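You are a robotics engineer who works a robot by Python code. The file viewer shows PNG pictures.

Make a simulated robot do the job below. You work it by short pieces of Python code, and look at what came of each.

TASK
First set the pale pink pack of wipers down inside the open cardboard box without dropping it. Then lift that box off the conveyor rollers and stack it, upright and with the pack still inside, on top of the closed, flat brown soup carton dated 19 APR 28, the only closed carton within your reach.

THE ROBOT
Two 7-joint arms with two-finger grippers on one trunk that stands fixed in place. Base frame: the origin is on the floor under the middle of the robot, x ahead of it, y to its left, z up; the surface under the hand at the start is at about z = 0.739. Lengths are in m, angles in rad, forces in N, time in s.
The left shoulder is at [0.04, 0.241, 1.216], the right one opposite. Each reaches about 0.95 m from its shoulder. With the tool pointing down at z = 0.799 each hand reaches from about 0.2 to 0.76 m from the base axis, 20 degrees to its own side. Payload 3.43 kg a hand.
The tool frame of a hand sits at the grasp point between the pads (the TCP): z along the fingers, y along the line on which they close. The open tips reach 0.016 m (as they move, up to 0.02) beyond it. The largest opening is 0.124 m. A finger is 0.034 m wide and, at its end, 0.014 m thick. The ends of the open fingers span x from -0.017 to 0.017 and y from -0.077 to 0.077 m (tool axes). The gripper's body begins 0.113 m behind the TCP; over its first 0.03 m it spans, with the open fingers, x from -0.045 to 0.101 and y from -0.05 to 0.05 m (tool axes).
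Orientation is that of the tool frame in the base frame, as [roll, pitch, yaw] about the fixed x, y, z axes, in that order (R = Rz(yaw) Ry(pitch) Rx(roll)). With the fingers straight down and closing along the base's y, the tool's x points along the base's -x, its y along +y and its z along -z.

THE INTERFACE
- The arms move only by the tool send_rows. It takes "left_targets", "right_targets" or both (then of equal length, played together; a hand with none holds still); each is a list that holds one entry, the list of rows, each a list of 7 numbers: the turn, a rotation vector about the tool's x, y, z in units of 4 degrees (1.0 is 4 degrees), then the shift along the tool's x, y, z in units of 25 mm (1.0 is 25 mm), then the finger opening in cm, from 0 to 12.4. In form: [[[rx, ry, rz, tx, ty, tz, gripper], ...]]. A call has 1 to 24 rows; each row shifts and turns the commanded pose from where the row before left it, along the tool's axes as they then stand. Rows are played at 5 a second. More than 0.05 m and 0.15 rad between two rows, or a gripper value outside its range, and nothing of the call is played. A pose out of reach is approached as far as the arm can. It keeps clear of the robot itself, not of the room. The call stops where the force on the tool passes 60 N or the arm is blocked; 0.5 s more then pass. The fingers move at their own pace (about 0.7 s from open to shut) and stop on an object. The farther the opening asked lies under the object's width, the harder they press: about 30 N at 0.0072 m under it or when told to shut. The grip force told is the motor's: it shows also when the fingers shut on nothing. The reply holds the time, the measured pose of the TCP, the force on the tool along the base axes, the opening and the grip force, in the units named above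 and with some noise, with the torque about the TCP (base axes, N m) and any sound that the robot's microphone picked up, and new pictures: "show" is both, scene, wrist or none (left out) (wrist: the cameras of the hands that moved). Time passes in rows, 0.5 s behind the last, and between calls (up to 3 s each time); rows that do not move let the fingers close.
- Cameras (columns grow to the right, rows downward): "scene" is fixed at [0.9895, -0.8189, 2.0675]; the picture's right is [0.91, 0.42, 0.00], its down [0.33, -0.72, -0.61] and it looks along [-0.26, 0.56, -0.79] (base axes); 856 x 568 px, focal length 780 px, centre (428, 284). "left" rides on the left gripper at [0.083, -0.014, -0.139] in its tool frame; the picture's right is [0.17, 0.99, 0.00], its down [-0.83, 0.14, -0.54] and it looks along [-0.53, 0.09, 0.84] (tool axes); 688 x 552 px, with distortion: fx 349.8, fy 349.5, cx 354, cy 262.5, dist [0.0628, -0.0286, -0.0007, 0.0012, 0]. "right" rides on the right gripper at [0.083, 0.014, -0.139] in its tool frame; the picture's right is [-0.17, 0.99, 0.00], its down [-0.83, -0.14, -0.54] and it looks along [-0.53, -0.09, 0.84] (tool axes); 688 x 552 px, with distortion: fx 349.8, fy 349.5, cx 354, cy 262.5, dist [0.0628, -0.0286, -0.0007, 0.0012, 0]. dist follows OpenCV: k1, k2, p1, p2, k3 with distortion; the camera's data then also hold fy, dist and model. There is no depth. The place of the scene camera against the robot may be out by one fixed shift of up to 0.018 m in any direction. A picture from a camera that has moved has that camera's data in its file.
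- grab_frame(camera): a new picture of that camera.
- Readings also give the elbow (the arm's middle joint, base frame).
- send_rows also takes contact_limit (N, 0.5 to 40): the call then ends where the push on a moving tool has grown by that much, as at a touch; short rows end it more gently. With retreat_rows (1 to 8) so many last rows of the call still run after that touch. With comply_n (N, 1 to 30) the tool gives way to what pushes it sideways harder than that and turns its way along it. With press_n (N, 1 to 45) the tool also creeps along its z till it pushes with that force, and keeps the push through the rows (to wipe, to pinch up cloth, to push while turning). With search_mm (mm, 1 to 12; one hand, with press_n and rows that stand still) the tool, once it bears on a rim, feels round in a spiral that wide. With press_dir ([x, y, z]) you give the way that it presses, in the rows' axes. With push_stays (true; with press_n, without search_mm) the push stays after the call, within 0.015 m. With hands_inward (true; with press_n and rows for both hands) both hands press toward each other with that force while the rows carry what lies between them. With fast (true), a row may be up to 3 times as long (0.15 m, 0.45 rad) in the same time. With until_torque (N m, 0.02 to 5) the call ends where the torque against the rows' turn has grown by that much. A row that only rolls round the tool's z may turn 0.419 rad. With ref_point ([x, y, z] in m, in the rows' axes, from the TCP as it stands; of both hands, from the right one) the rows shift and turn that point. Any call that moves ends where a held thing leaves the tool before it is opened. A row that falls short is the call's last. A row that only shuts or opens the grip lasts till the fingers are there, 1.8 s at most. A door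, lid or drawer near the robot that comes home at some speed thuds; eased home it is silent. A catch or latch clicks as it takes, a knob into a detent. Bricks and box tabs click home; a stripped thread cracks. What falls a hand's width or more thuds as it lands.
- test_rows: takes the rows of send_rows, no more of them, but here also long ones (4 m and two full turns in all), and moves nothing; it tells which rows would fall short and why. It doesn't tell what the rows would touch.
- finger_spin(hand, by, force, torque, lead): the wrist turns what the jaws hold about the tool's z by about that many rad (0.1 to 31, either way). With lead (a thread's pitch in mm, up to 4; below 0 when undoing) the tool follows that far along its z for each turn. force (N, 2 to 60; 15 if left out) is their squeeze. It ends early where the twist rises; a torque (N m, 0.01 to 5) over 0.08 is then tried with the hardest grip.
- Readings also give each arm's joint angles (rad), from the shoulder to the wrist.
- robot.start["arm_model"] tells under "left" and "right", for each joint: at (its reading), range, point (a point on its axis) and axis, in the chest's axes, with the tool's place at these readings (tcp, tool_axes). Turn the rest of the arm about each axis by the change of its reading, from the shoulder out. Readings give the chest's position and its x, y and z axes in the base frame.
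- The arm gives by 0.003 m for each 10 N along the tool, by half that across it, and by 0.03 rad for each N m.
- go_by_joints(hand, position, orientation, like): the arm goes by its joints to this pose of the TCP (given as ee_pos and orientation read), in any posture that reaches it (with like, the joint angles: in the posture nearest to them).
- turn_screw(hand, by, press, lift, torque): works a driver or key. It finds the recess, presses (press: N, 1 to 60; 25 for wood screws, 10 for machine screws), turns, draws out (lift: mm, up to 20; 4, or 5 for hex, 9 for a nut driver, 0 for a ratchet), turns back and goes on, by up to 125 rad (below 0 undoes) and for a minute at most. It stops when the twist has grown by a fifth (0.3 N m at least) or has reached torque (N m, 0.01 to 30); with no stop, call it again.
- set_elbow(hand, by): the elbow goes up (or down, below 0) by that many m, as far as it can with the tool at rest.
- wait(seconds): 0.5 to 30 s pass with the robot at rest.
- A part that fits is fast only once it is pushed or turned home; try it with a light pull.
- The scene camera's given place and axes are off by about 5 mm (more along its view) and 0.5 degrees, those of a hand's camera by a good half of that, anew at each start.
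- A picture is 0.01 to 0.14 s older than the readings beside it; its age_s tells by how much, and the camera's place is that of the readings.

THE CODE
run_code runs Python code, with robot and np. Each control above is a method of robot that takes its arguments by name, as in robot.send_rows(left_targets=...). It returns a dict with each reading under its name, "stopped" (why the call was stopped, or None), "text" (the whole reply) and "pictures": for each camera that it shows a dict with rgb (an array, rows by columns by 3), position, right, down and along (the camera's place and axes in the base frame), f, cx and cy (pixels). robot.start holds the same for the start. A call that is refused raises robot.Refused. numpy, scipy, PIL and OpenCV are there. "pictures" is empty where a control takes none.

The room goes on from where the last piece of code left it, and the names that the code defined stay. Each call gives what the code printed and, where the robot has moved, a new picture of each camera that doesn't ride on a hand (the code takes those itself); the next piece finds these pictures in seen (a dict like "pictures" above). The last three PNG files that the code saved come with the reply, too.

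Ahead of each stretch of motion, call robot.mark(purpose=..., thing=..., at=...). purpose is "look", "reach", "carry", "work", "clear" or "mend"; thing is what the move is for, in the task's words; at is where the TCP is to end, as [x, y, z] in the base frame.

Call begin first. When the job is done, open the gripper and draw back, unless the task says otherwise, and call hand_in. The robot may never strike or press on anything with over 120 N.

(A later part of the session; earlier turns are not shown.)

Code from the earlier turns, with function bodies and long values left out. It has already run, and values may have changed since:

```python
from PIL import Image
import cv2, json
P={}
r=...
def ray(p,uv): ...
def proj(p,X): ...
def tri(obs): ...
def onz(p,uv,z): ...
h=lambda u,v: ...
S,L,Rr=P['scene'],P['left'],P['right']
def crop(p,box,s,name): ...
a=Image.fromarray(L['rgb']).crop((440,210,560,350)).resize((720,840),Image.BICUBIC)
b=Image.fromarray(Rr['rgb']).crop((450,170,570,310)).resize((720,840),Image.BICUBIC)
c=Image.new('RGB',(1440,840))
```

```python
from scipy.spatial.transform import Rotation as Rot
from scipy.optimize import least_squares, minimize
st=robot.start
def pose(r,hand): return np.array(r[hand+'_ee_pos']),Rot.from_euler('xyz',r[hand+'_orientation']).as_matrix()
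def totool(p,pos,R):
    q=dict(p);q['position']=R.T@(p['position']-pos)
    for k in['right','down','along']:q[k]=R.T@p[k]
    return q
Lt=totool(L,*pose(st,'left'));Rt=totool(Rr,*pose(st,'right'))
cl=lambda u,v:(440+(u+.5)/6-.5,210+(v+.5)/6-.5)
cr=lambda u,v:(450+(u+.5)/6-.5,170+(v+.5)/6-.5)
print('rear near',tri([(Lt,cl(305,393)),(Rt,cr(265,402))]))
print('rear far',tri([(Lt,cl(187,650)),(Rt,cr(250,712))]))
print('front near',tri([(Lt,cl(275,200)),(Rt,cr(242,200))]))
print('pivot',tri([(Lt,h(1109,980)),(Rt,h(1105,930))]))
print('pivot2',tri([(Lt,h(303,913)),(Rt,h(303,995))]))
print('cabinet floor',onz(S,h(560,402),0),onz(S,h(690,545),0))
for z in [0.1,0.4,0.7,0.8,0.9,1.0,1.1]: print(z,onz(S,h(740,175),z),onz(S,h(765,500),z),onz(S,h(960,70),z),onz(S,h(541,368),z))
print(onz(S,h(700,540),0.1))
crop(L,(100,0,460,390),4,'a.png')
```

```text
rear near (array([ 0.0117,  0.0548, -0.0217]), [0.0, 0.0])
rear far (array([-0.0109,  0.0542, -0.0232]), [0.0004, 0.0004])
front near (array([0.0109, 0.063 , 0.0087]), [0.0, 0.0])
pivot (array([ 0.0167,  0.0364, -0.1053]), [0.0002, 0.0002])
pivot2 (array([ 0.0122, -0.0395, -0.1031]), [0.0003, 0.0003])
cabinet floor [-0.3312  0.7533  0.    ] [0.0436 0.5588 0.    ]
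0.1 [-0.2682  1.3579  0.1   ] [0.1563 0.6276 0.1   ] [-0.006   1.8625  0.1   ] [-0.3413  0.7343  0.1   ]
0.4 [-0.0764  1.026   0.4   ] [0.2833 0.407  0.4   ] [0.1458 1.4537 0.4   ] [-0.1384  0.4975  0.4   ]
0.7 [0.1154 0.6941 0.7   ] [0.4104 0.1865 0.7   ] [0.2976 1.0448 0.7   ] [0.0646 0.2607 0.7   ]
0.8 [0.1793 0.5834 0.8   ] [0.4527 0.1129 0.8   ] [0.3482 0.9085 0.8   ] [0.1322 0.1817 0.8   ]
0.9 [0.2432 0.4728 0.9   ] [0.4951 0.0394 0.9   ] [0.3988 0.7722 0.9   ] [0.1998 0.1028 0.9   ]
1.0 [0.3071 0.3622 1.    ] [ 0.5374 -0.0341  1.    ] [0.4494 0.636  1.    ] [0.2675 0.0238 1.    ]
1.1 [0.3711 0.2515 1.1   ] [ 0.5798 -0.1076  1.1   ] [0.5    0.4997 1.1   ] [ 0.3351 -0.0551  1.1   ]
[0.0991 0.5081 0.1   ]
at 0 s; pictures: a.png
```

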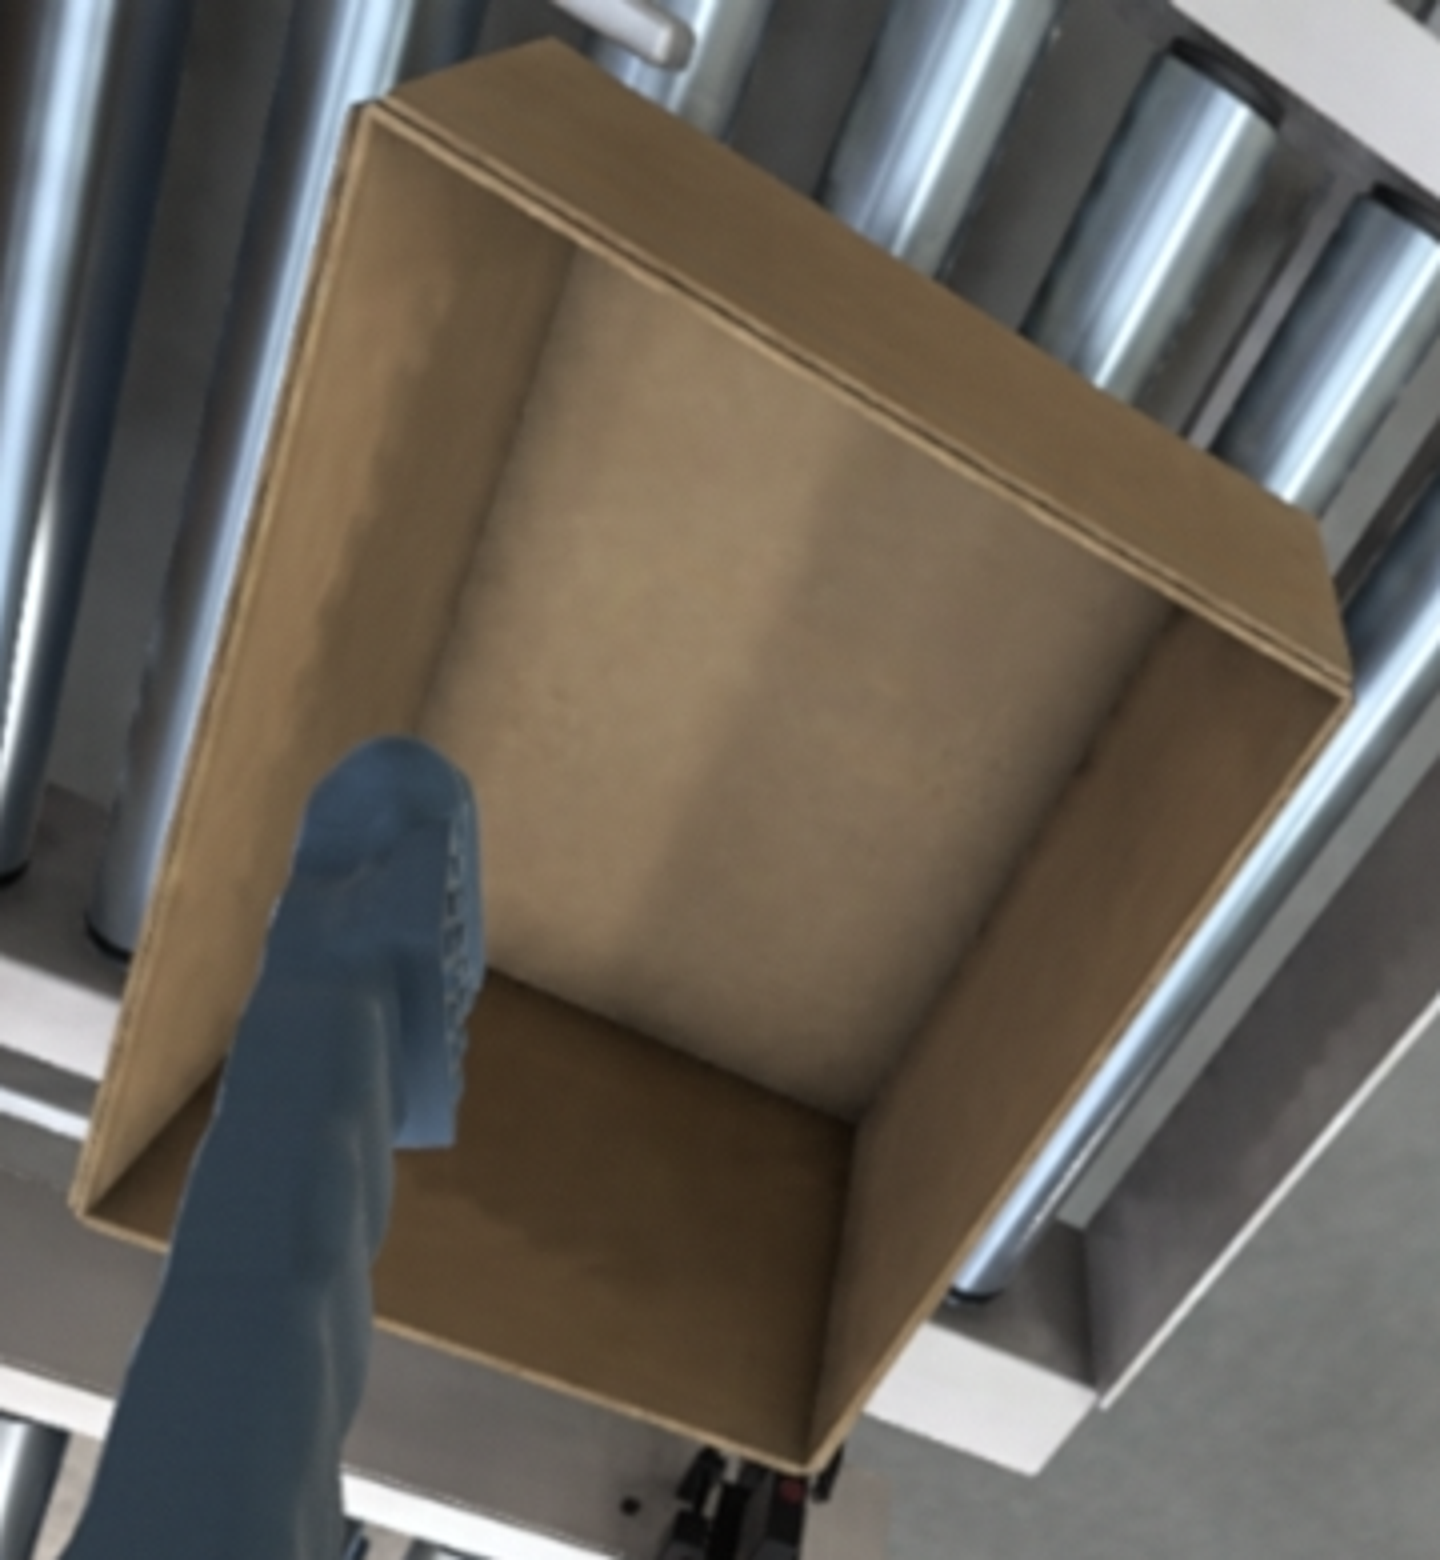

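```python
def mk(o,s): return lambda u,v:(o[0]+(u+.5)/s-.5,o[1]+(v+.5)/s-.5)
fL=mk((100,0),4);fS=mk((400,130),4);fR=mk((190,170),3);fS2=mk((180,310),4);fS3=mk((120,0),6);fS4=mk((460,0),8)
def adj(p,d):
    q=dict(p);R=Rot.from_rotvec(d[3:]).as_matrix();q['position']=p['position']+d[:3]
    for k in['right','down','along']:q[k]=R@p[k]
    return q
def bp(b,su,sv,z,eu=0,ev=0):
    c,s=np.cos(b[2]),np.sin(b[2]);u=su*(b[3]/2+eu);v=sv*(b[4]/2+ev)
    return np.array([b[0]+c*u-s*v,b[1]+s*u+c*v,z])
pl,Rl=pose(st,'left');pr,Rr_=pose(st,'right')
def obs0(x):
    s,l,r=adj(S,x[0:6]),adj(L,x[6:12]),adj(Rr,x[12:18])
    b=x[18:24];c=x[24:30];k=x[30:36];z0=x[36];fl=x[37:40];fz=x[40];t=0.004
    O=[(l,fL(372,122),bp(b,-1,-1,b[5]),1),(l,fL(1335,700),bp(b,-1,1,b[5]),1),(l,fL(808,1458),bp(b,1,1,b[5]),1),(l,fL(92,1210),bp(b,1,-1,b[5]),1),
    (l,fL(857,1122),bp(b,1,1,x[41]),1.5),(l,fL(553,37),bp(b,-1,-1,fz,fl[0]),1.5),(l,fL(1318,516),bp(b,-1,1,fz,fl[0]),1.5),
    (s,fS(137,373),bp(b,-1,-1,b[5]),1),(s,fS(564,118),bp(b,-1,1,b[5]),1),(s,fS(1122,558),bp(b,1,1,b[5]),1),(s,fS(682,885),bp(b,1,-1,b[5]),1),
    (s,fS(519,432),bp(b,-1,1,x[41]),1.5),(s,fS(620,1165),bp(b,1,-1,z0,t,t),1),(s,fS(128,677),bp(b,-1,-1,z0,t,t),1.5),(s,fS(1015,865),bp(b,1,1,z0,t,t),1.5),
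    (s,fS(105,550),bp(b,-1,-1,fz,0,fl[1]),1.5),(s,fS(622,1055),bp(b,1,-1,fz,0,fl[1]),1.5),(s,fS(682,1066),bp(b,1,-1,fz,fl[2]),1.5),(s,fS(1093,752),bp(b,1,1,fz,fl[2]),1.5),
    (r,fR(1198,392),bp(b,-1,-1,b[5]),1),(r,fR(1090,210),bp(b,-1,-1,fz,fl[0]),1.5),(r,fR(808,668),bp(b,1,-1,fz,0,fl[1]),1.5),(r,fR(787,548),bp(b,1,-1,z0,t,t),1.5),(r,fR(1385,212),bp(b,-1,1,z0,t,t),1.5),
    (s,fS2(83,452),bp(c,-1,-1,c[5]),1),(s,fS2(678,84),bp(c,-1,1,c[5]),1),(s,fS2(1257,757),bp(c,1,1,c[5]),1),(s,fS2(952,990),bp(c,1,0,c[5]),1),
    (r,fR(52,152),bp(c,-1,-1,c[5]),1),(r,fR(641,250),bp(c,-1,1,c[5]),1),(r,fR(498,722),bp(c,1,1,c[5]),1),(r,fR(357,208),bp(c,-1,0,c[5]),1),
    (r,fR(128,66),bp(c,-1,-1,z0),1),(r,fR(618,150),bp(c,-1,1,z0),1),(l,h(108,415),bp(c,1,1,z0),1),
    (s,fS2(318,265),bp(k,-1,-1,k[5]),2),(s,fS2(501,149),bp(k,-1,1,k[5]),2),(s,fS2(728,420),bp(k,1,1,k[5]),2),(s,fS2(540,530),bp(k,1,-1,k[5]),2),(s,fS2(581,699),bp(k,1,-1,c[5]),2),(s,fS2(755,578),bp(k,1,1,c[5]),2),
    (r,fR(247,306),bp(k,-1,-1,c[5]),2),(r,fR(409,325),bp(k,-1,1,c[5]),2),(r,fR(192,472),bp(k,-1,-1,k[5]),3),(r,fR(392,502),bp(k,-1,1,k[5]),3),(r,fR(181,704),bp(k,1,-1,k[5]),2),(r,fR(348,718),bp(k,1,1,k[5]),2),
    (s,fS3(335,1222),pr+Rr_@[-.012,-.07,.009],2.5),(s,fS3(695,898),pr+Rr_@[-.012,.07,.009],2.5),(s,fS4(305,865),pl+Rl@[-.012,-.07,.009],2.5),(s,fS4(617,503),pl+Rl@[-.012,.07,.009],2.5)]
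    return O
def res(x):
    o=[(proj(p,X)-np.array(uv))/w for p,uv,X,w in obs0(x)]
    return np.concatenate(o+[x[0:3]/.012,x[3:6]/.007,x[6:9]/.0025,x[9:12]/.005,x[12:15]/.0025,x[15:18]/.005,[(x[36]-.739)/.003]])
x0=np.r_[np.zeros(18),.807,.1,-.47,.36,.27,.994,.624,-.382,-.48,.408,.303,.879,.57,-.36,-.48,.153,.084,1.018,.739,.03,.03,.03,.86,.745]
sol=least_squares(res,x0,x_scale=.01);X0=sol.x
print(sol.cost,len(sol.fun));print(X0[:18].reshape(3,6));print(X0[18:36].reshape(3,6));print(X0[36:])
print(np.sqrt(np.diag(np.linalg.inv(sol.jac.T@sol.jac)))[18:])
print(np.round(sol.fun,1))
Sc=adj(S,X0[:6]);BOX=X0[18:24].copy();CAR=X0[24:30].copy();PK=X0[30:36].copy()
Lc=adj(L,X0[6:12]);Rc=adj(Rr,X0[12:18])
for z in [0.06,0.1,0.14]:
    a=onz(Sc,h(541,368),z);b=onz(Sc,h(700,540),z);print(z,a,b,np.degrees(np.arctan2(*(b-a)[[1,0]])))
    # vertical edge plane
    o,d1=ray(Sc,h(740,175));_,d2=ray(Sc,h(765,500));n=np.cross(d1,d2)
    t=(o-a)@n/((b-a)@n);print('corner',a+t*(b-a))
print('rail end',tri([(Lc,fL(680,45)),(Rc,fR(1125,160))]))
```

```text
22.136664228552874 121
[[ 0.0023 -0.0111  0.003  -0.0053  0.0069  0.0015]
 [ 0.0015  0.0026 -0.0028  0.0066  0.0018 -0.0024]
 [-0.0014  0.0001  0.      0.0021  0.0033  0.0033]]
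[[ 0.804   0.0988 -0.4705  0.3612  0.2714  0.986 ]
 [ 0.6209 -0.3888 -0.4792  0.4103  0.3065  0.8744]
 [ 0.5662 -0.3668 -0.4638  0.1538  0.0855  1.0153]]
[0.7445 0.0258 0.018  0.0221 0.8642 0.749 ]
[0.0022 0.0022 0.0036 0.0018 0.0014 0.0019 0.0023 0.0024 0.0039 0.0022
 0.0018 0.0026 0.0024 0.0024 0.0116 0.0025 0.0019 0.0026 0.0025 0.0013
 0.0021 0.0022 0.0028 0.0047]
[ 0.5  1.   0.3 -0.8 -0.2  0.7  0.   0.2  0.4 -0.3  0.1 -0.3 -1.   0.1
 -0.1 -0.6 -0.4 -0.   0.3  0.5  0.3 -0.8 -0.2 -0.3 -1.7  1.3 -0.1  0.1
  0.1 -0.8  0.6  0.5 -1.  -0.2 -0.2  0.   0.4 -0.3 -0.6 -0.2 -0.2 -0.3
  0.4  0.6 -0.3  0.6  0.8  0.2  0.5 -0.2  0.4  0.1  0.4 -0.2  0.2  0.9
  0.   1.4  0.3  0.6  0.2  0.   0.1 -0.7 -0.4 -1.1 -0.4 -0.8  0.  -1.4
  0.3 -0.2  0.3 -0.1 -0.2 -0.7 -0.3  1.8 -0.   0.1 -0.4 -0.2  0.9 -0.7
 -0.4 -0.4 -0.1  0.9 -0.7  0.2  0.4 -0.3  0.5  0.1  0.5 -0.5  0.7 -0.5
 -0.3 -0.3 -0.1 -0.1  0.2 -0.9  0.3 -0.8  1.   0.2  0.6  1.  -1.1  1.3
  0.4 -0.5 -0.5  0.1  0.   0.4  0.7  0.7  1.8]
0.06 [-0.3851  0.7453  0.06  ] [0.0663 0.5134 0.06  ] -27.19219101111271
corner [0.2512 0.4184 0.06  ]
0.1 [-0.3578  0.714   0.1   ] [0.0847 0.4867 0.1   ] -27.192191011112726
corner [0.2659 0.3936 0.1   ]
0.14 [-0.3304  0.6827  0.14  ] [0.1031 0.46   0.14  ] -27.192191011112737
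corner [0.2806 0.3687 0.14  ]
rail end (array([0.5569, 0.103 , 0.8321]), [0.0017, 0.0017])
at 0 s; pictures: none, as the robot has not moved
```

```python
crop(S,(190,0,500,300),4,'a.png')
im=Image.fromarray(np.clip(Rr['rgb'].astype(float)*1.5,0,255).astype(np.uint8)).crop((480,0,688,150)).resize((1248,900),Image.BICUBIC);im.save('b.png')
for c in [(0.2512,0.4184,.06),(0.2659,0.3936,.1),(0.2806,0.3687,.14)]:
    print(c,[np.round(proj(Rc,[c[0],c[1],z])) for z in (c[2],.3,.5)],[np.round(proj(Sc,[c[0],c[1],z])) for z in (.9,1.,1.1,1.2,1.3)])
AM=st['arm_model'];CH=np.array(st['chest position'])
def fk(hand,q,full=False):
    m=AM[hand];R=np.eye(3);t=np.zeros(3);pts=[];axs=[]
    for i in range(7):
        p=np.array(m['point'][i]);a=np.array(m['axis'][i]);a/=np.linalg.norm(a)
        pts.append(R@p+t+CH);axs.append(R@a)
        Ri=cv2.Rodrigues(a*(q[i]-m['at'][i]))[0]
        t=R@(p-Ri@p)+t;R=R@Ri
    tcp=R@np.array(m['tcp'])+t+CH;T=R@np.array(m['tool_axes']).T
    return (tcp,T,np.array(pts),np.array(axs)) if full else (tcp,T)
for hd in ['left','right']:
    print(fk(hd,np.zeros(7),True))
print(proj(Sc,[0.04,0.241,1.216]),proj(Sc,st['left_elbow']))
```

```text
(0.2512, 0.4184, 0.06) [array([549., -19.]), array([597., -32.]), array([659., -48.])] [array([369.,  99.]), array([366.,  63.]), array([362.,  23.]), array([358., -20.]), array([354., -68.])]
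(0.2659, 0.3936, 0.1) [array([546., -11.]), array([585., -20.]), array([644., -33.])] [array([369., 107.]), array([366.,  71.]), array([363.,  31.]), array([359., -12.]), array([355., -61.])]
(0.2806, 0.3687, 0.14) [array([543.,  -2.]), array([574.,  -8.]), array([629., -19.])] [array([370., 115.]), array([367.,  79.]), array([364.,  39.]), array([360.,  -4.]), array([356., -53.])]
(array([0.0401, 0.2413, 0.2705]), array([[-1.    , -0.    , -0.    ],
       [-0.    ,  1.    , -0.0002],
       [ 0.    , -0.0002, -1.    ]]), array([[0.0401, 0.1684, 1.2145],
       [0.0401, 0.2413, 1.2145],
       [0.0401, 0.2413, 1.1046],
       [0.0714, 0.2413, 0.8482],
       [0.0401, 0.2413, 0.7418],
       [0.0401, 0.2413, 0.5155],
       [0.0401, 0.2413, 0.4605]]), array([[ 0.    , -1.    ,  0.    ],
       [ 1.    ,  0.    ,  0.    ],
       [ 0.    ,  0.0001,  1.    ],
       [ 0.    , -1.    ,  0.0001],
       [ 0.0001,  0.0001,  1.    ],
       [ 0.    , -0.8658,  0.5003],
       [ 0.    ,  0.0002,  1.    ]]))
(array([ 0.04  , -0.2414,  0.2706]), array([[-1.    ,  0.0001, -0.0001],
       [ 0.0001,  1.    , -0.0002],
       [ 0.0001, -0.0002, -1.    ]]), array([[ 0.0401, -0.1683,  1.2145],
       [ 0.0401, -0.2412,  1.2145],
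       [ 0.0401, -0.2412,  1.1047],
       [ 0.0714, -0.2412,  0.8483],
       [ 0.0402, -0.2412,  0.7418],
       [ 0.0401, -0.2412,  0.5156],
       [ 0.0401, -0.2413,  0.4606]]), array([[ 0.    , -1.    ,  0.    ],
       [-1.    ,  0.    , -0.    ],
       [-0.    , -0.0001, -1.    ],
       [-0.    , -1.    ,  0.    ],
       [ 0.    , -0.0001, -1.    ],
       [ 0.    , -0.866 , -0.5   ],
       [-0.0001, -0.0002, -1.    ]]))
[218.8913  -6.2168] [386.8988 -50.2409]
at 0 s; pictures: a.png, b.png
```

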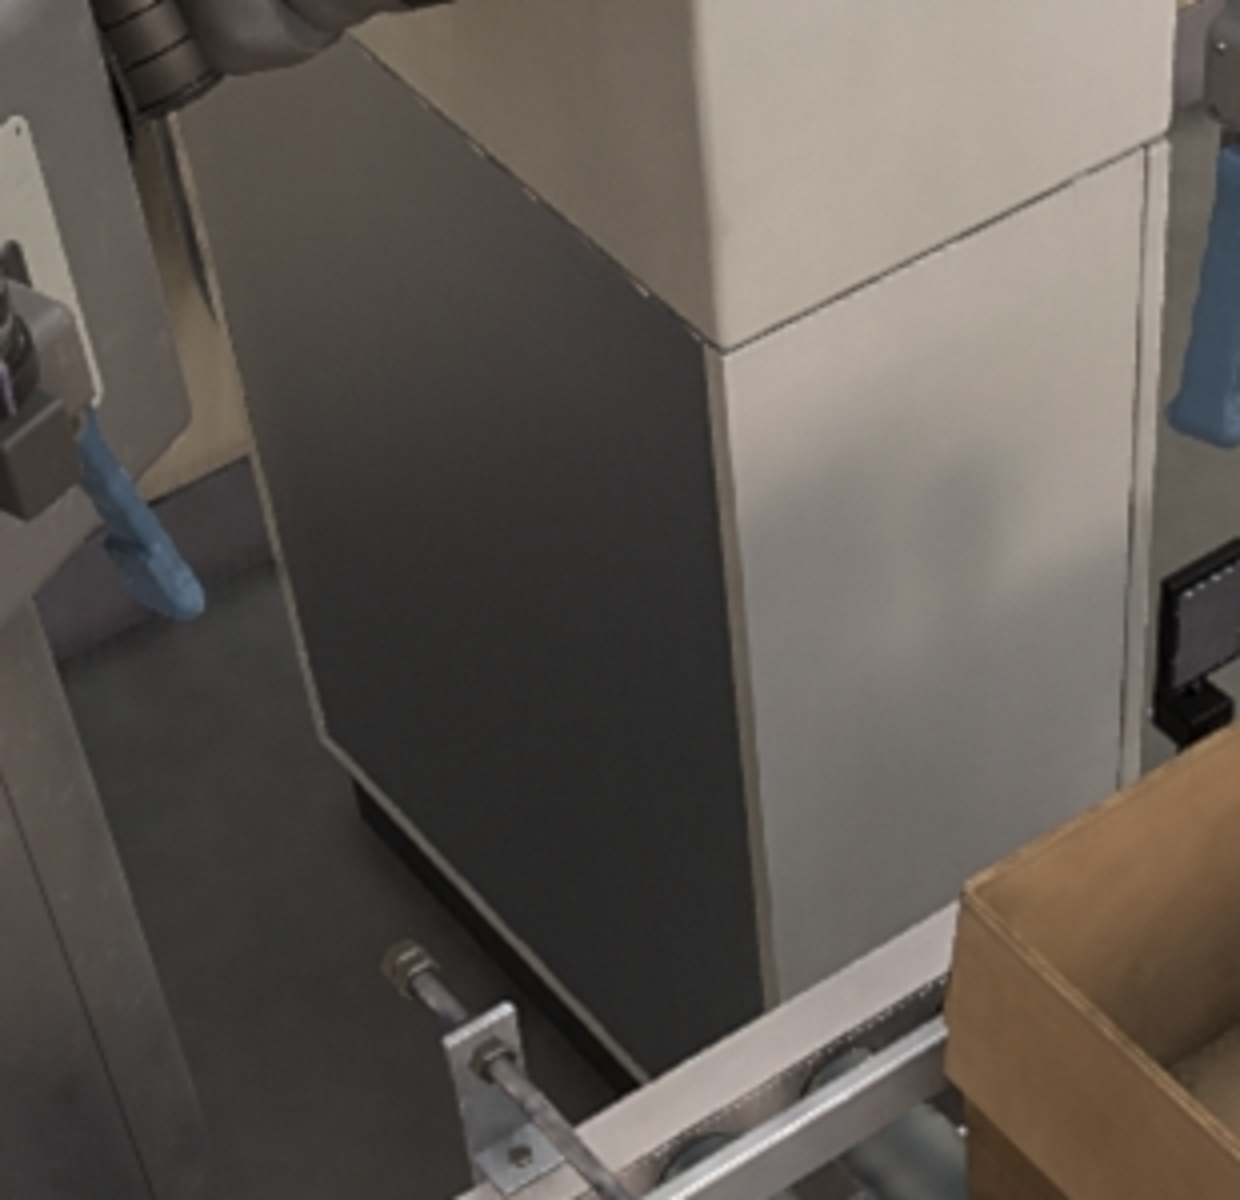

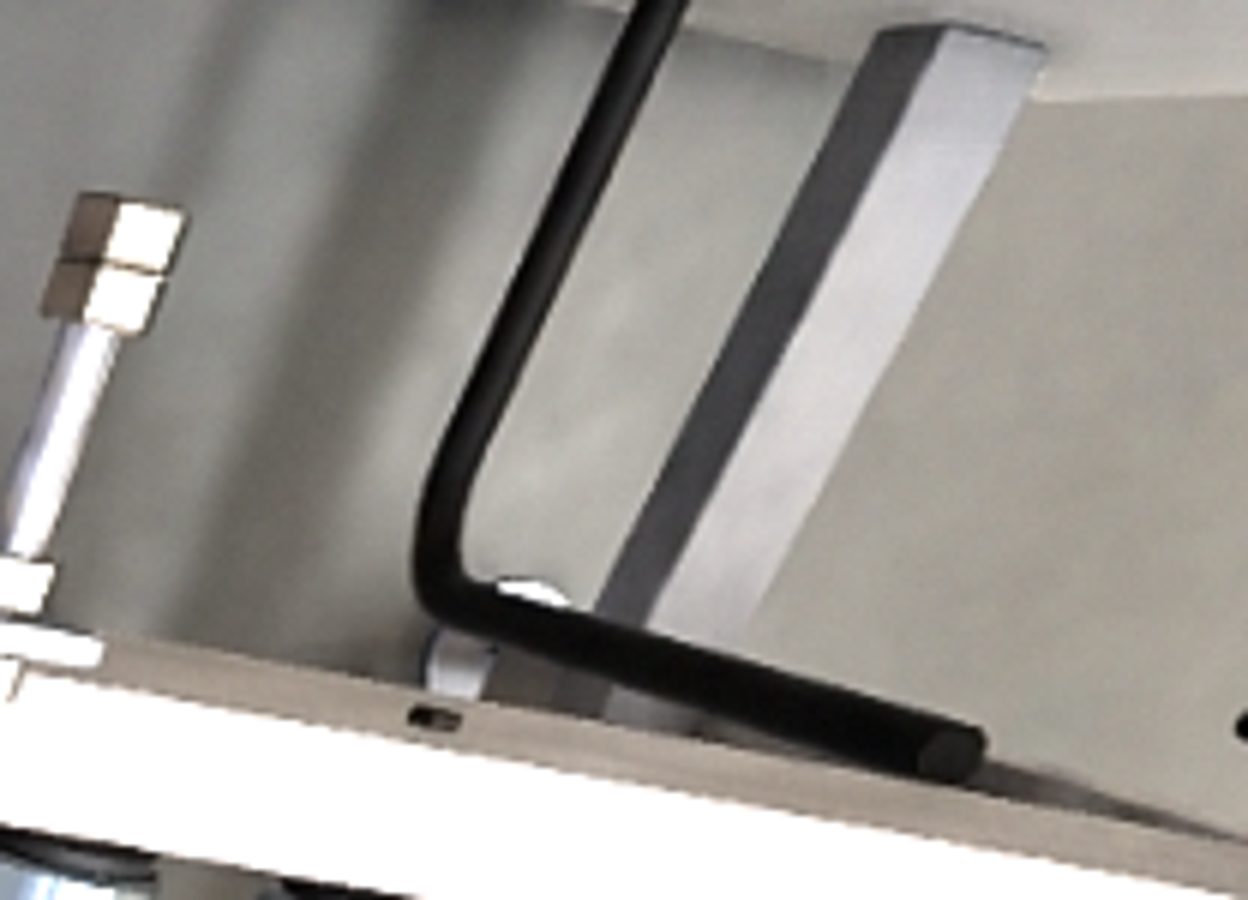

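```python
f5=mk((190,0),4);f6=mk((480,0),6)
o,d1=ray(Sc,f5(1168,140));_,d2=ray(Sc,f5(1140,780));n=np.cross(d1,d2)
o2,d=ray(Rc,f6(1015,101));X=o2+d*((o-o2)@n)/(d@n);print(X)
print(onz(Rc,f6(580,8),X[2]),onz(Rc,f6(820,62),X[2]))
print(onz(Rc,f6(1015,101),.1),onz(Rc,f6(580,8),.1),onz(Rc,f6(820,62),.1))
yaw=BOX[2];U=np.array([np.cos(yaw),np.sin(yaw),0]);V=np.array([-np.sin(yaw),np.cos(yaw),0]);Z=np.array([0,0,1.])
Rb=np.c_[U,V,Z];Bc=np.array([BOX[0],BOX[1],0])
def boxpts(lo,hi,n=5):
    g=np.array(np.meshgrid(*[np.linspace(a,b,n) for a,b in zip(lo,hi)])).reshape(3,-1).T
    m=(np.isclose(g,lo)|np.isclose(g,hi)).sum(1)>=1
    return g[m]
def cyl(r,z0,z1,n=6):
    a=np.linspace(0,2*np.pi,16,endpoint=False)
    return np.array([[r*np.cos(t),r*np.sin(t),z] for t in a for z in np.linspace(z0,z1,n)])
# gripper body extents from the scene picture
for nm,uv in [('blk low',(625,262)),('blk top',(640,112)),('blk top2',(712,32))]:
    o,d=ray(Sc,fS4(*uv));o=Rl.T@(o-pl);d=Rl.T@d
    print(nm,[o+d*(x-o[0])/d[0] for x in(-.045,-.05,-.055)])
for nm,uv in [('body top front',(445,115)),('body top back',(255,60)),('body low back',(250,220)),('body low front',(430,290))]:
    o,d=ray(Sc,fS4(*uv));o=Rl.T@(o-pl);d=Rl.T@d
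    print(nm,o+d*(-.05-o[1])/d[1])
W=fk('right',st['right_joint angles'],True)[2][5];print((proj(Sc,W)-[120,0])*6,780/((W-Sc['position'])@Sc['along'])*6)
```

```text
[0.4238 0.6992 0.0633]
[0.3216 0.4933 0.0633] [0.3788 0.6059 0.0633]
[0.4177 0.675  0.1   ] [0.3184 0.475  0.1   ] [0.374  0.5843 0.1   ]
blk low [array([-0.045 , -0.0158, -0.1129]), array([-0.05  , -0.0274, -0.1215]), array([-0.055 , -0.039 , -0.1301])]
blk top [array([-0.045 , -0.0171, -0.1463]), array([-0.05  , -0.0287, -0.1545]), array([-0.055 , -0.0403, -0.1627])]
blk top2 [array([-0.045 ,  0.0125, -0.147 ]), array([-0.05  ,  0.0006, -0.1552]), array([-0.055 , -0.0113, -0.1633])]
body top front [-0.0203 -0.05   -0.1556]
body top back [ 0.02   -0.05   -0.1534]
body low back [ 0.0189 -0.05   -0.1193]
body low front [-0.0205 -0.05   -0.118 ]
[215.2633 195.2172] 4567.20077182257
at 0 s; pictures: none, as the robot has not moved
```

```python
def TR(yaw,tilt):
    # tool x (camera side) along yaw, fingers down and leaning forward along yaw by tilt
    return Rot.from_euler('xyz',[np.pi,-tilt,yaw]).as_matrix()
print(TR(0,.6))
def ik(hand,p,R,q0,w=0.003):
    rg=np.array(AM[hand]['range']);q0=np.clip(q0,rg[:,0]+.021,rg[:,1]-.021)
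    def f(q):
        t,T=fk(hand,q);return np.r_[t-p,.3*cv2.Rodrigues(T@R.T)[0].ravel(),w*(q-q0)]
    s=least_squares(f,q0,bounds=(rg[:,0]+.02,rg[:,1]-.02));return s.x,np.linalg.norm(s.fun[:6])
D2R=np.pi/180
body=np.vstack([boxpts([-.025,-.051,-.16],[.025,.051,-.113],7),boxpts([-.046,-.018,-.15],[-.023,.018,-.113]),cyl(.038,-.16,-.245,10),boxpts([.03,-.015,-.175],[.103,.04,-.113])])
fing=np.vstack([boxpts([-.017,.04,-.11],[.017,.077,.02],4),boxpts([-.017,-.077,-.11],[.017,-.04,.02],4)])
def walld(Pw,b=None):
    b=BOX if b is None else b
    q=(Pw-Bc)@Rb;du=np.abs(q[:,0])-b[3]/2;dv=np.abs(q[:,1])-b[4]/2
    ins=np.maximum(du,dv)
    dh=np.where(ins<0,-ins,np.maximum(np.hypot(np.maximum(du,0),np.maximum(dv,0))-.01,0))
    dz=q[:,2]-b[5]
    return np.where(dz>0,np.hypot(dh,dz),-ins)
SH={'right':np.array([.04,-.2412,1.2145]),'left':np.array([.04,.2412,1.2145])}
A_=bp(BOX,-1,-1,0)
for th in [25,30,35,38,42]:
  for dist in [.69,.696]:
    best=None
    for ps in range(-27,50,5):
        R=TR(ps*D2R,th*D2R)
        for az in np.arange(24,32,.25):
            zt=.749+.141-.038;zw=zt+.245*np.cos(th*D2R);rh=np.sqrt(dist**2-(zw-1.2145)**2)
            Wp=np.array([.04+rh*np.cos(az*D2R),-.2412+rh*np.sin(az*D2R),zw]);p=Wp+.245*R[:,2]
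            c1=walld(np.vstack([body,fing])@R.T+p).min()
            fa=Wp+np.linspace(0,.4,20)[:,None]*(SH['right']-Wp);c2=walld(fa).min()-.047
            if best is None or min(c1,c2)>best[0]:best=(min(c1,c2),c1,c2,ps,az,p,(p-Bc)@Rb)
    print(th,dist,np.round(best[:5],3),best[5:])
qR=np.array(st['right_joint angles']);qL=np.array(st['left_joint angles'])
pg=np.array([PK[0],PK[1],PK[5]-.038])+.012*U
for q7 in(-2.9,0,1.5):
    print(ik('right',pg,TR(PK[2],36*D2R),np.r_[qR[:6],q7]))
    print(ik('left',Bc-.02*U+.138*V+.96*Z,TR(yaw,36*D2R),np.r_[qL[:6],q7]))
print(robot.test_rows(right_targets=[[[0,0,0,0,0,1,12.4]]]))
```

```text
[[ 0.8253 -0.      0.5646]
 [ 0.     -1.     -0.    ]
 [ 0.5646  0.     -0.8253]]
25 0.69 [ 0.013  0.013  0.047 23.    27.5  ] (array([0.7345, 0.1112, 0.852 ]), array([-0.0676, -0.0204,  0.852 ]))
25 0.696 [ 0.018  0.018  0.049 23.    27.5  ] (array([0.74 , 0.114, 0.852]), array([-0.064 , -0.0154,  0.852 ]))
30 0.69 [ 0.017  0.017  0.037 23.    27.5  ] (array([0.7501, 0.1176, 0.852 ]), array([-0.0566, -0.0076,  0.852 ]))
30 0.696 [ 0.022  0.022  0.039 23.    27.5  ] (array([0.7556, 0.1205, 0.852 ]), array([-0.0531, -0.0026,  0.852 ]))
35 0.69 [ 0.021  0.021  0.026 23.    27.5  ] (array([0.7643, 0.1234, 0.852 ]), array([-0.0466,  0.004 ,  0.852 ]))
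35 0.696 [ 0.026  0.026  0.028 23.    27.5  ] (array([0.7698, 0.1263, 0.852 ]), array([-0.043,  0.009,  0.852]))
38 0.69 [ 0.02   0.022  0.02  18.    28.25 ] (array([0.7727, 0.122 , 0.852 ]), array([-0.0385,  0.0065,  0.852 ]))
38 0.696 [ 0.022  0.024  0.022 13.    28.5  ] (array([0.7802, 0.1148, 0.852 ]), array([-0.0285,  0.0035,  0.852 ]))
42 0.69 [ 0.01   0.015  0.01   8.    28.5  ] (array([0.7876, 0.0994, 0.852 ]), array([-0.0149, -0.0069,  0.852 ]))
42 0.696 [ 0.011  0.012  0.011  3.    28.5  ] (array([0.7945, 0.0881, 0.852 ]), array([-0.0037, -0.0138,  0.852 ]))
(array([ 2.5709, -0.3814, -2.5456,  2.4933, -2.2904,  1.0741, -2.982 ]), np.float64(0.3152092121755374))
(array([ 1.2332,  0.233 , -0.5217,  0.6187, -2.7237,  1.3926, -0.7969]), np.float64(0.00014864722904864134))
(array([ 1.4309,  1.1202, -1.5169,  2.0572, -2.8146,  1.7347,  0.9204]), np.float64(9.10128940691738e-05))
(array([ 1.3141,  0.3217, -0.9358,  0.6209, -2.3238,  1.2583, -0.6694]), np.float64(9.899352085703892e-05))
(array([ 1.679 ,  1.1097, -1.8167,  2.0573, -2.7152,  1.6131,  1.0491]), np.float64(5.0659549679081776e-05))
(array([ 1.3482,  0.3432, -1.0744,  0.6229, -2.1905,  1.2092, -0.6348]), np.float64(0.00023243692378194114))
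{'stopped': None, 'text': 'every row is in reach', 'every row is in reach': '', 'pictures': {}}
at 0 s; pictures: scene
```

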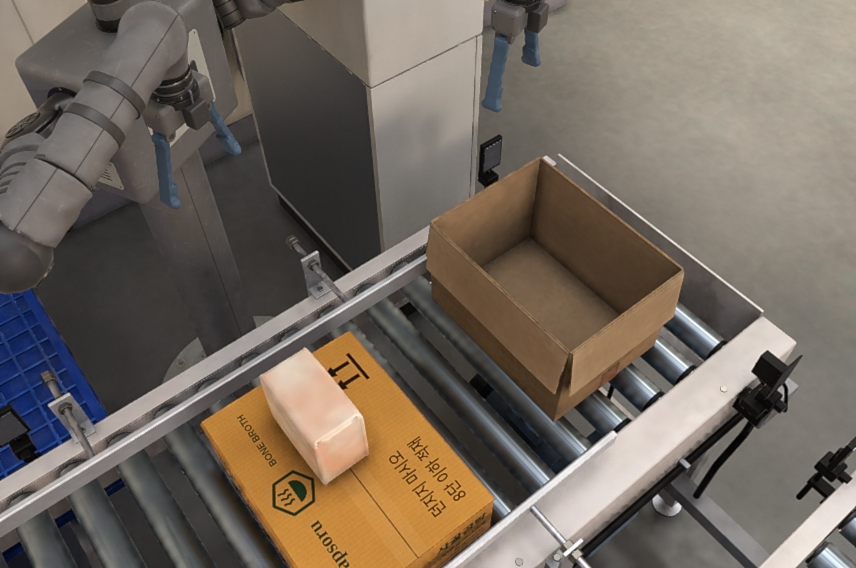

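```python
TH=35*D2R
def rows_from(start,poses,grips):
    p,R=start;out=[]
    if np.isscalar(grips):grips=[grips]*len(poses)
    for (p2,R2),g in zip(poses,grips):
        rv=Rot.from_matrix(R.T@R2).as_rotvec();t=R.T@(p2-p)
        out.append([float(x) for x in np.r_[rv/(4*D2R),t/.025,g]]);p,R=p2,R2
    return out
CMD={hd:pose(st,hd) for hd in('left','right')}
def swing(hand,pend,yaw_end,n=24):
    p0,R0=CMD[hand];y0=np.arctan2(R0[1,0],R0[0,0]);Re=TR(yaw_end,TH)
    W0=p0-.245*R0[:,2];W1=pend-.245*Re[:,2];ax=np.array([np.sin(yaw_end),-np.cos(yaw_end),0]);out=[]
    for i in range(1,n+1):
        s=i/n;e=.5*s+.5*(3*s*s-2*s**3)
        R=Rot.from_rotvec(ax*TH*s).as_matrix()@TR(y0+(yaw_end-y0)*s,0)
        out.append((W0+(W1-W0)*e+.245*R[:,2],R))
    return out
B=lambda u,v,z:Bc+u*U+v*V+z*Z
Lwait=B(-.058,.136,1.24)
Rpre=pg+np.array([0,0,.095])-.02*U
pR=swing('right',Rpre,PK[2]);pL=swing('left',Lwait,yaw)
for hd,pp in(('right',pR),('left',pL)):
    rw=np.array(rows_from(CMD[hd],pp,12.4));print(np.linalg.norm(rw[:,:3],axis=1).max()*4*D2R,np.linalg.norm(rw[:,3:6],axis=1).max()*.025)
    q=np.array(st[hd+'_joint angles'])
    for i,(p,R) in enumerate(pp):
        q,e=ik(hd,p,R,q)
        if i%4==3:print(p,q,round(e,4),round(np.linalg.norm(p-.245*R[:,2]-SH[hd]),3),fk(hd,q,True)[2][3])
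print(robot.test_rows(right_targets=[rows_from(CMD['right'],pR,12.4)],left_targets=[rows_from(CMD['left'],pL,12.4)])['text'])
Rg=TR(PK[2],TH);Rp=TR(22*D2R,TH)
for ex in [0,.003,.006,.01]:
    pp_=np.array([.769,.123,.852])+ex*np.array([.887,.46,0])
    seq=pR[3::4]+[(pg,Rg),(pg+.15*Z,Rg),(pp_+.28*Z,Rp),(pp_+.14*Z,Rp),(pp_,Rp),(pp_-.01*Z,Rp)]
    print(ex,np.linalg.norm(pp_-.245*Rp[:,2]-SH['right']),robot.test_rows(right_targets=[rows_from(CMD['right'],seq,12.4)])['text'])
Cc=np.array([CAR[0],CAR[1],0]);dB=Cc-Bc;Rw=TR(yaw,TH)
seq=pL[3::4]+[(B(-.02,.138,.95),Rw),(B(-.02,.138,1.12),Rw),(B(-.02,.138,1.12)+dB/2,Rw),(B(-.02,.138,1.12)+dB,Rw),(B(-.02,.138,1.08)+dB,Rw),(B(-.06,.138,1.2)+dB,Rw)]
print(robot.test_rows(left_targets=[rows_from(CMD['left'],seq,12.4)])['text'])
```

```text
0.14774964131231302 0.017630704281018716
[ 0.3304 -0.2036  1.1976] [ 2.0543  0.8917 -1.3197  2.2652 -1.9037  2.3711 -1.8494] 0.0 0.355 [ 0.261  -0.5072  1.3393]
[ 0.3775 -0.2362  1.1677] [ 1.9784  0.9629 -1.3691  2.2732 -2.1282  2.3742 -1.3988] 0.0 0.352 [ 0.2528 -0.5243  1.3131]
[ 0.4281 -0.272   1.135 ] [ 1.8523  1.0292 -1.3795  2.2565 -2.359   2.3442 -0.9367] 0.0 0.357 [ 0.2451 -0.5392  1.28  ]
[ 0.478  -0.3074  1.1047] [ 1.6877  1.076  -1.3364  2.2127 -2.5657  2.2799 -0.4496] 0.0 0.37 [ 0.2386 -0.5491  1.2451]
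[ 0.523  -0.3389  1.0821] [ 1.5105  1.0956 -1.2461  2.1543 -2.7377  2.1994  0.0637] 0.0 0.388 [ 0.2343 -0.5533  1.2128]
[ 0.5591 -0.3631  1.0723] [ 1.4133  1.1023 -1.2048  2.104  -2.8423  2.0936  0.6338] 0.0 0.402 [ 0.2309 -0.5548  1.1955]
0.14731731182030655 0.007401352891512176
[0.6856 0.2055 1.2358] [ 1.9072  0.2928 -1.37    0.7047 -2.5277  2.4533  1.9261] 0.0 0.678 [0.3774 0.3177 1.3391]
[0.7126 0.213  1.2319] [ 1.8868  0.3121 -1.3438  0.6907 -2.4302  2.2691  1.4369] 0.0 0.679 [0.3781 0.3248 1.3324]
[0.74   0.2236 1.2291] [ 1.8686  0.3306 -1.3263  0.6646 -2.3428  2.0988  0.9134] 0.0 0.681 [0.3785 0.3315 1.3263]
[0.7667 0.2346 1.2288] [ 1.8528  0.3433 -1.3105  0.6262 -2.2627  1.9412  0.365 ] 0.0 0.684 [0.3789 0.3361 1.321 ]
[0.7917 0.2431 1.2321] [ 1.84    0.348  -1.2926  0.5807 -2.1883  1.7963 -0.1988] 0.0 0.688 [0.3796 0.3379 1.3171]
[0.814  0.2463 1.24  ] [ 1.8308  0.3465 -1.2715  0.5408 -2.1196  1.6638 -0.7652] 0.0 0.69 [0.3804 0.3376 1.3146]
every row is in reach
0 0.6940456744543715 every row is in reach
0.003 0.696960973577513 every row is in reach
0.006 0.6998769676117411 every row is in reach
0.01 0.7037660257001572 every row is in reach
every row is in reach
at 0 s; pictures: scene
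```

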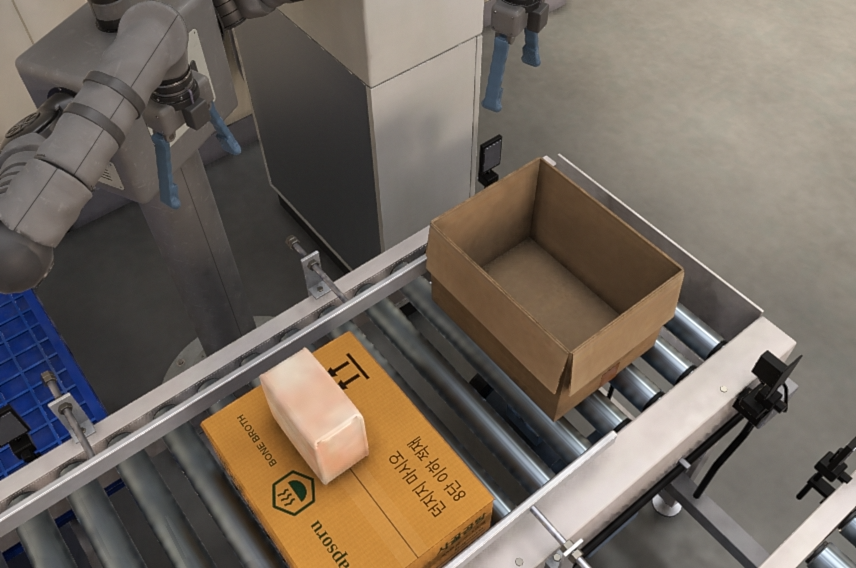

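```python
LOG=[]
def go(left=None,right=None,gl=None,gr=None,show='both',**kw):
    a={}
    if left is not None:a['left_targets']=[rows_from(CMD['left'],left,gl)]
    if right is not None:a['right_targets']=[rows_from(CMD['right'],right,gr)]
    r=robot.send_rows(**a,show=show,**kw);LOG.append(r)
    print(r['text'])
    for hd,pp in(('left',left),('right',right)):
        if pp is None:continue
        p,R=pose(r,hd);print(hd,'err',p-pp[-1][0],Rot.from_matrix(R@pp[-1][1].T).as_rotvec())
        CMD[hd]=pp[-1] if not r['stopped'] else (p,R)
    return r
def save(p,name,s=2):
    im=Image.fromarray(p['rgb']);im.resize((im.width*s,im.height*s),Image.LANCZOS).save(name)
robot.mark(purpose='reach',thing='pale pink pack of wipers',at=[float(x) for x in pg])
r=go(left=pL,right=pR,gl=list(np.maximum(12.4-.4*np.arange(1,25),7.0)),gr=12.4)
P1=r['pictures'];save(P1['left'],'l.png');save(P1['right'],'r.png')
```

```text
time: 5.5
left_ee_pos: [0.8144, 0.2464, 1.2421]
left_orientation: [3.141, -0.608, -0.471]
left_contact_force: [-0.8, -0.4, 0.2]
left_torque: [0.0, 0.01, 0.03]
left_finger_gap: 0.0716
left_grasp_force: 0.0
left_joint angles: [1.873, 0.353, -1.44, 0.536, -1.944, 1.609, -0.745]
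left_elbow: [0.3781, 0.3396, 1.327]
right_ee_pos: [0.5574, -0.3655, 1.0728]
right_orientation: [-3.138, -0.614, -0.47]
right_contact_force: [-1.0, -0.2, 0.0]
right_torque: [-0.01, 0.02, 0.01]
right_finger_gap: 0.124
right_grasp_force: 0.2
right_joint angles: [1.471, 1.119, -1.279, 2.112, -2.805, 2.049, 0.681]
right_elbow: [0.2275, -0.5607, 1.2054]
left joints allow a turn about the tool's z of: [2.269, -3.84]
right joints allow a turn about the tool's z of: [2.269, -4.189]
chest position: [0.0001, 0.0, 1.2145]
chest axes: [[1.0, 0.0, 0.0], [0.0, 1.0, 0.0001], [0.0, -0.0001, 1.0]]
left err [0.0004 0.0001 0.0021] [ 0.0009  0.0028 -0.0008]
right err [-0.0017 -0.0024  0.0005] [ 0.0012 -0.0041 -0.0041]
at 6 s; pictures: scene, l.png, r.png
```

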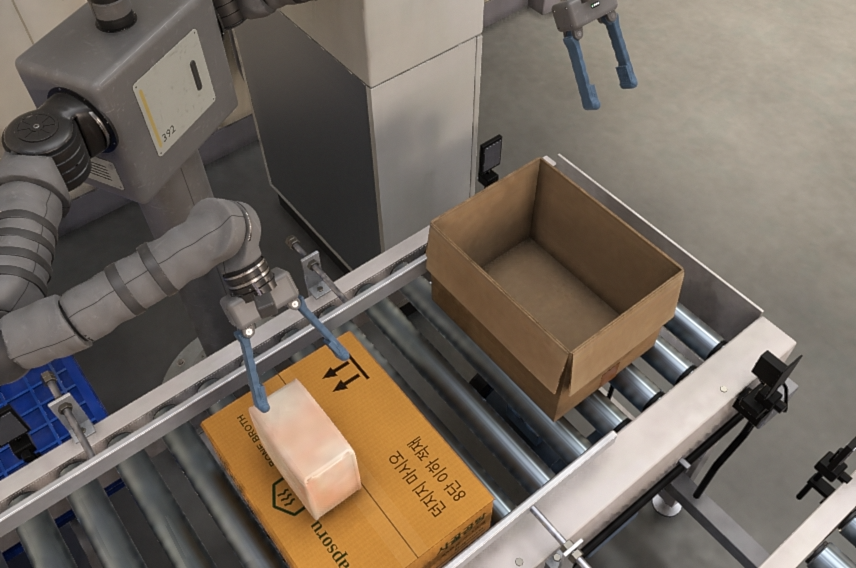

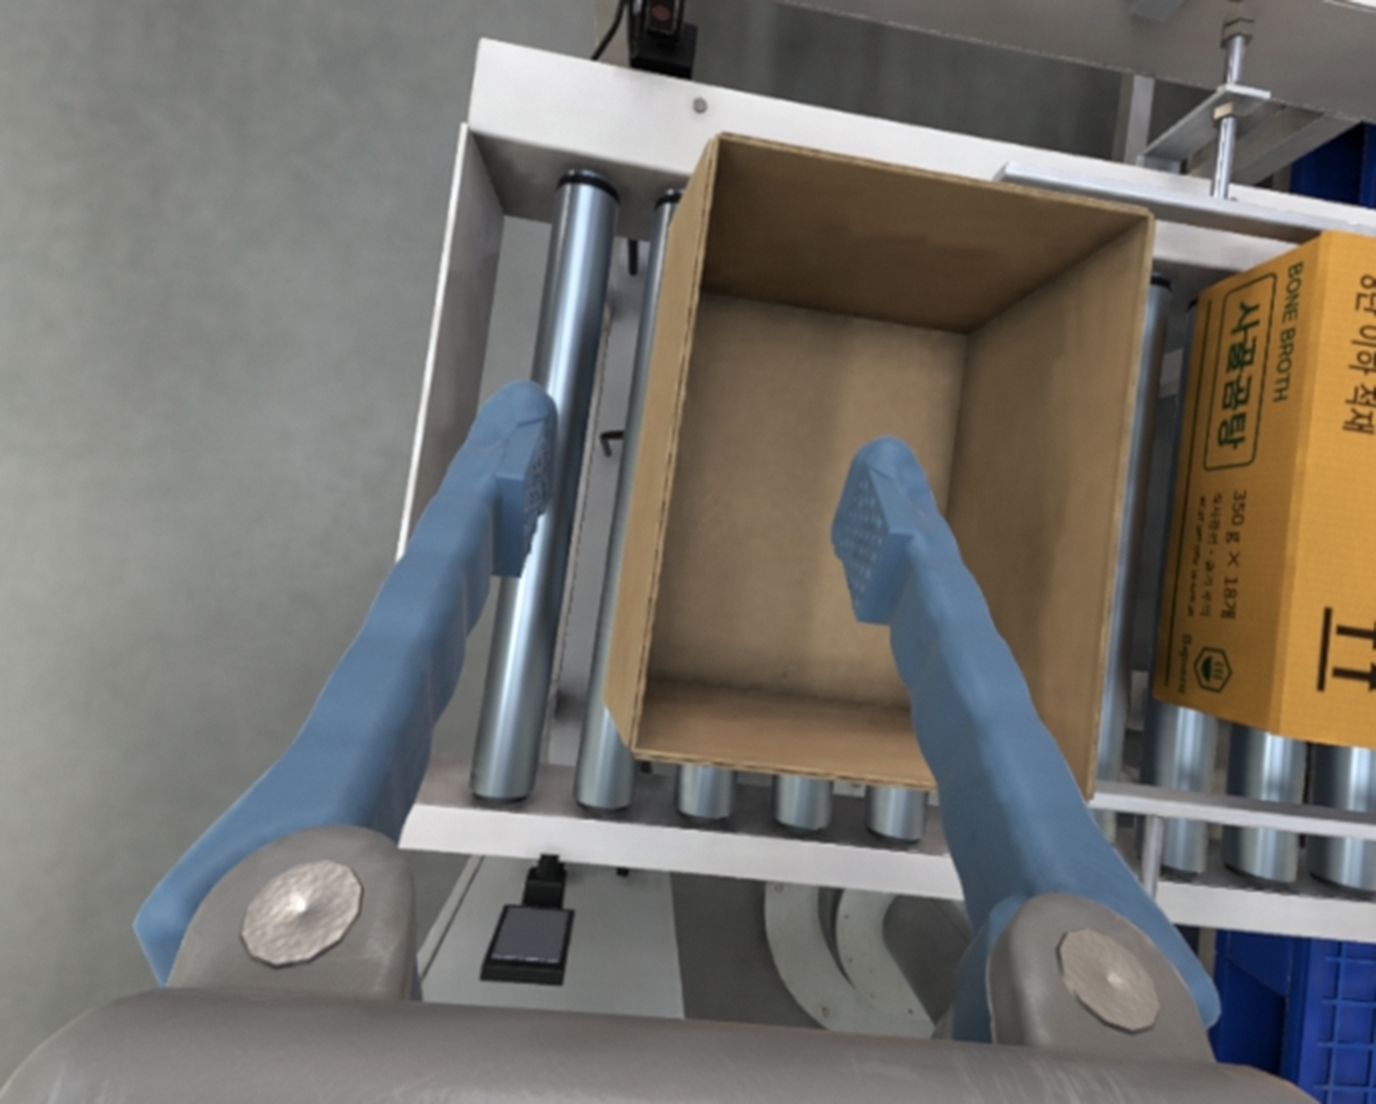

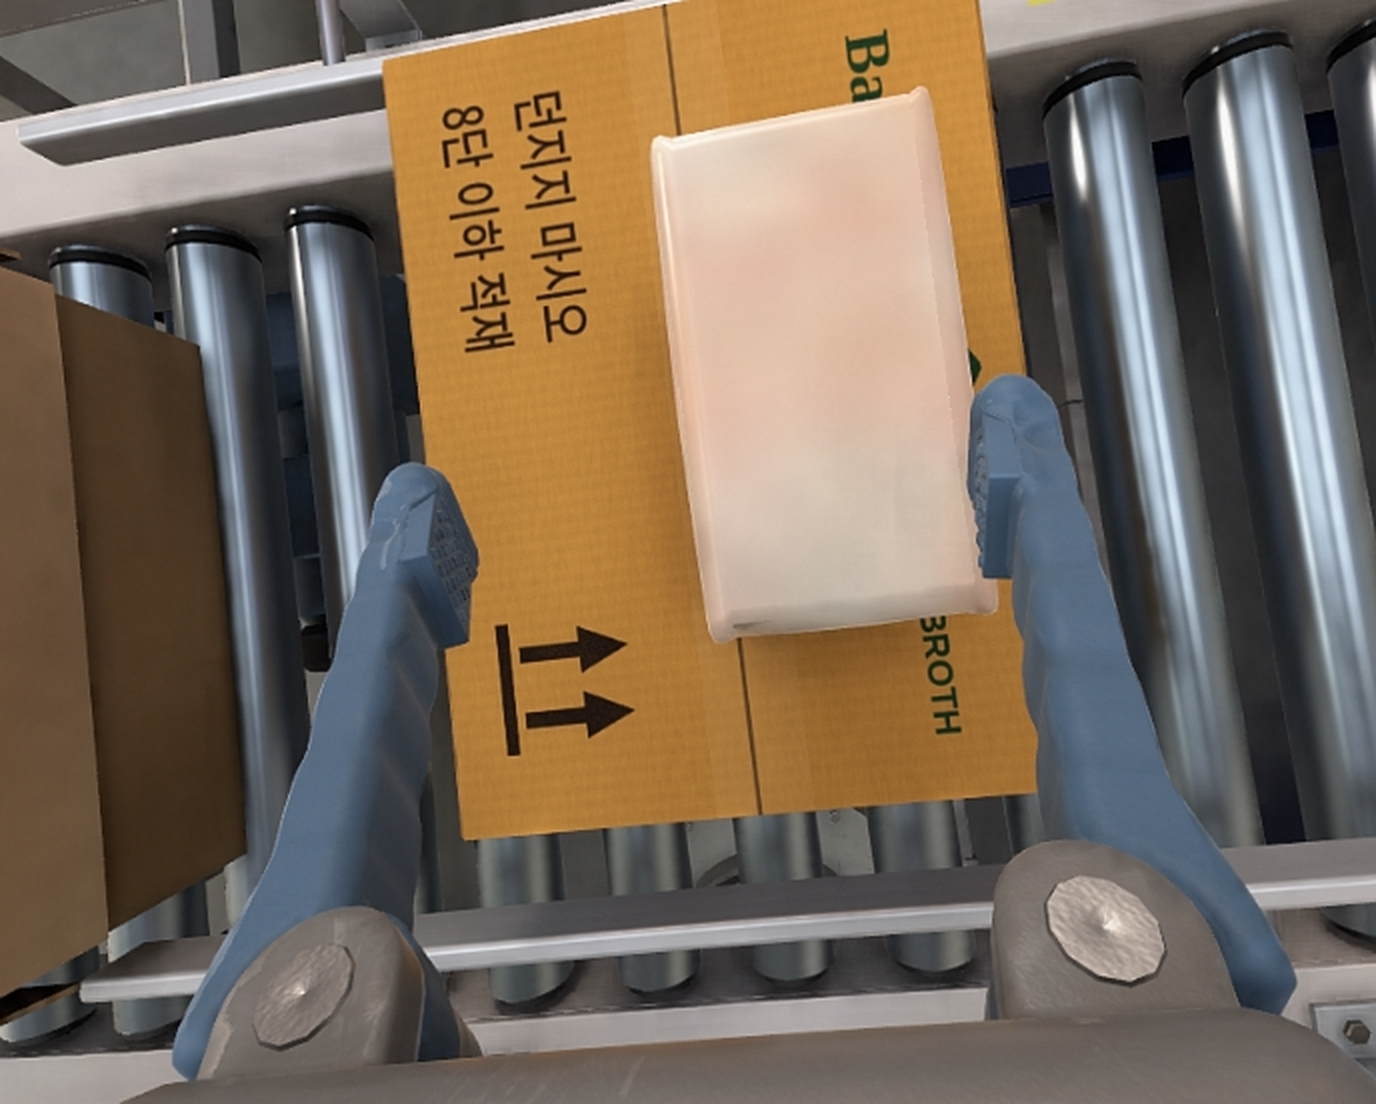

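```python
P2={c:robot.grab_frame(camera=c)['pictures'][c] for c in['scene','left','right']}
for c in P2: print(c,np.abs(P2[c]['rgb'].astype(float)-P1[c]['rgb']).mean(),P2[c]['position'],P1[c]['position'])
crop(P2['scene'],(180,310,520,568),4,'a.png')
crop(P2['right'],(180,0,540,430),3,'b.png')
crop(P2['left'],(290,50,688,420),4,'c.png')
```

```text
scene 1.4595708009740687 [ 0.9895 -0.8189  2.0675] [ 0.9895 -0.8189  2.0675]
left 4.879047122514324 [0.8094 0.262  1.4027] [0.8094 0.2621 1.4025]
right 20.99241833782721 [ 0.5411 -0.3722  1.2336] [ 0.5413 -0.3721  1.2335]
at 6 s; pictures: a.png, b.png, c.png
```

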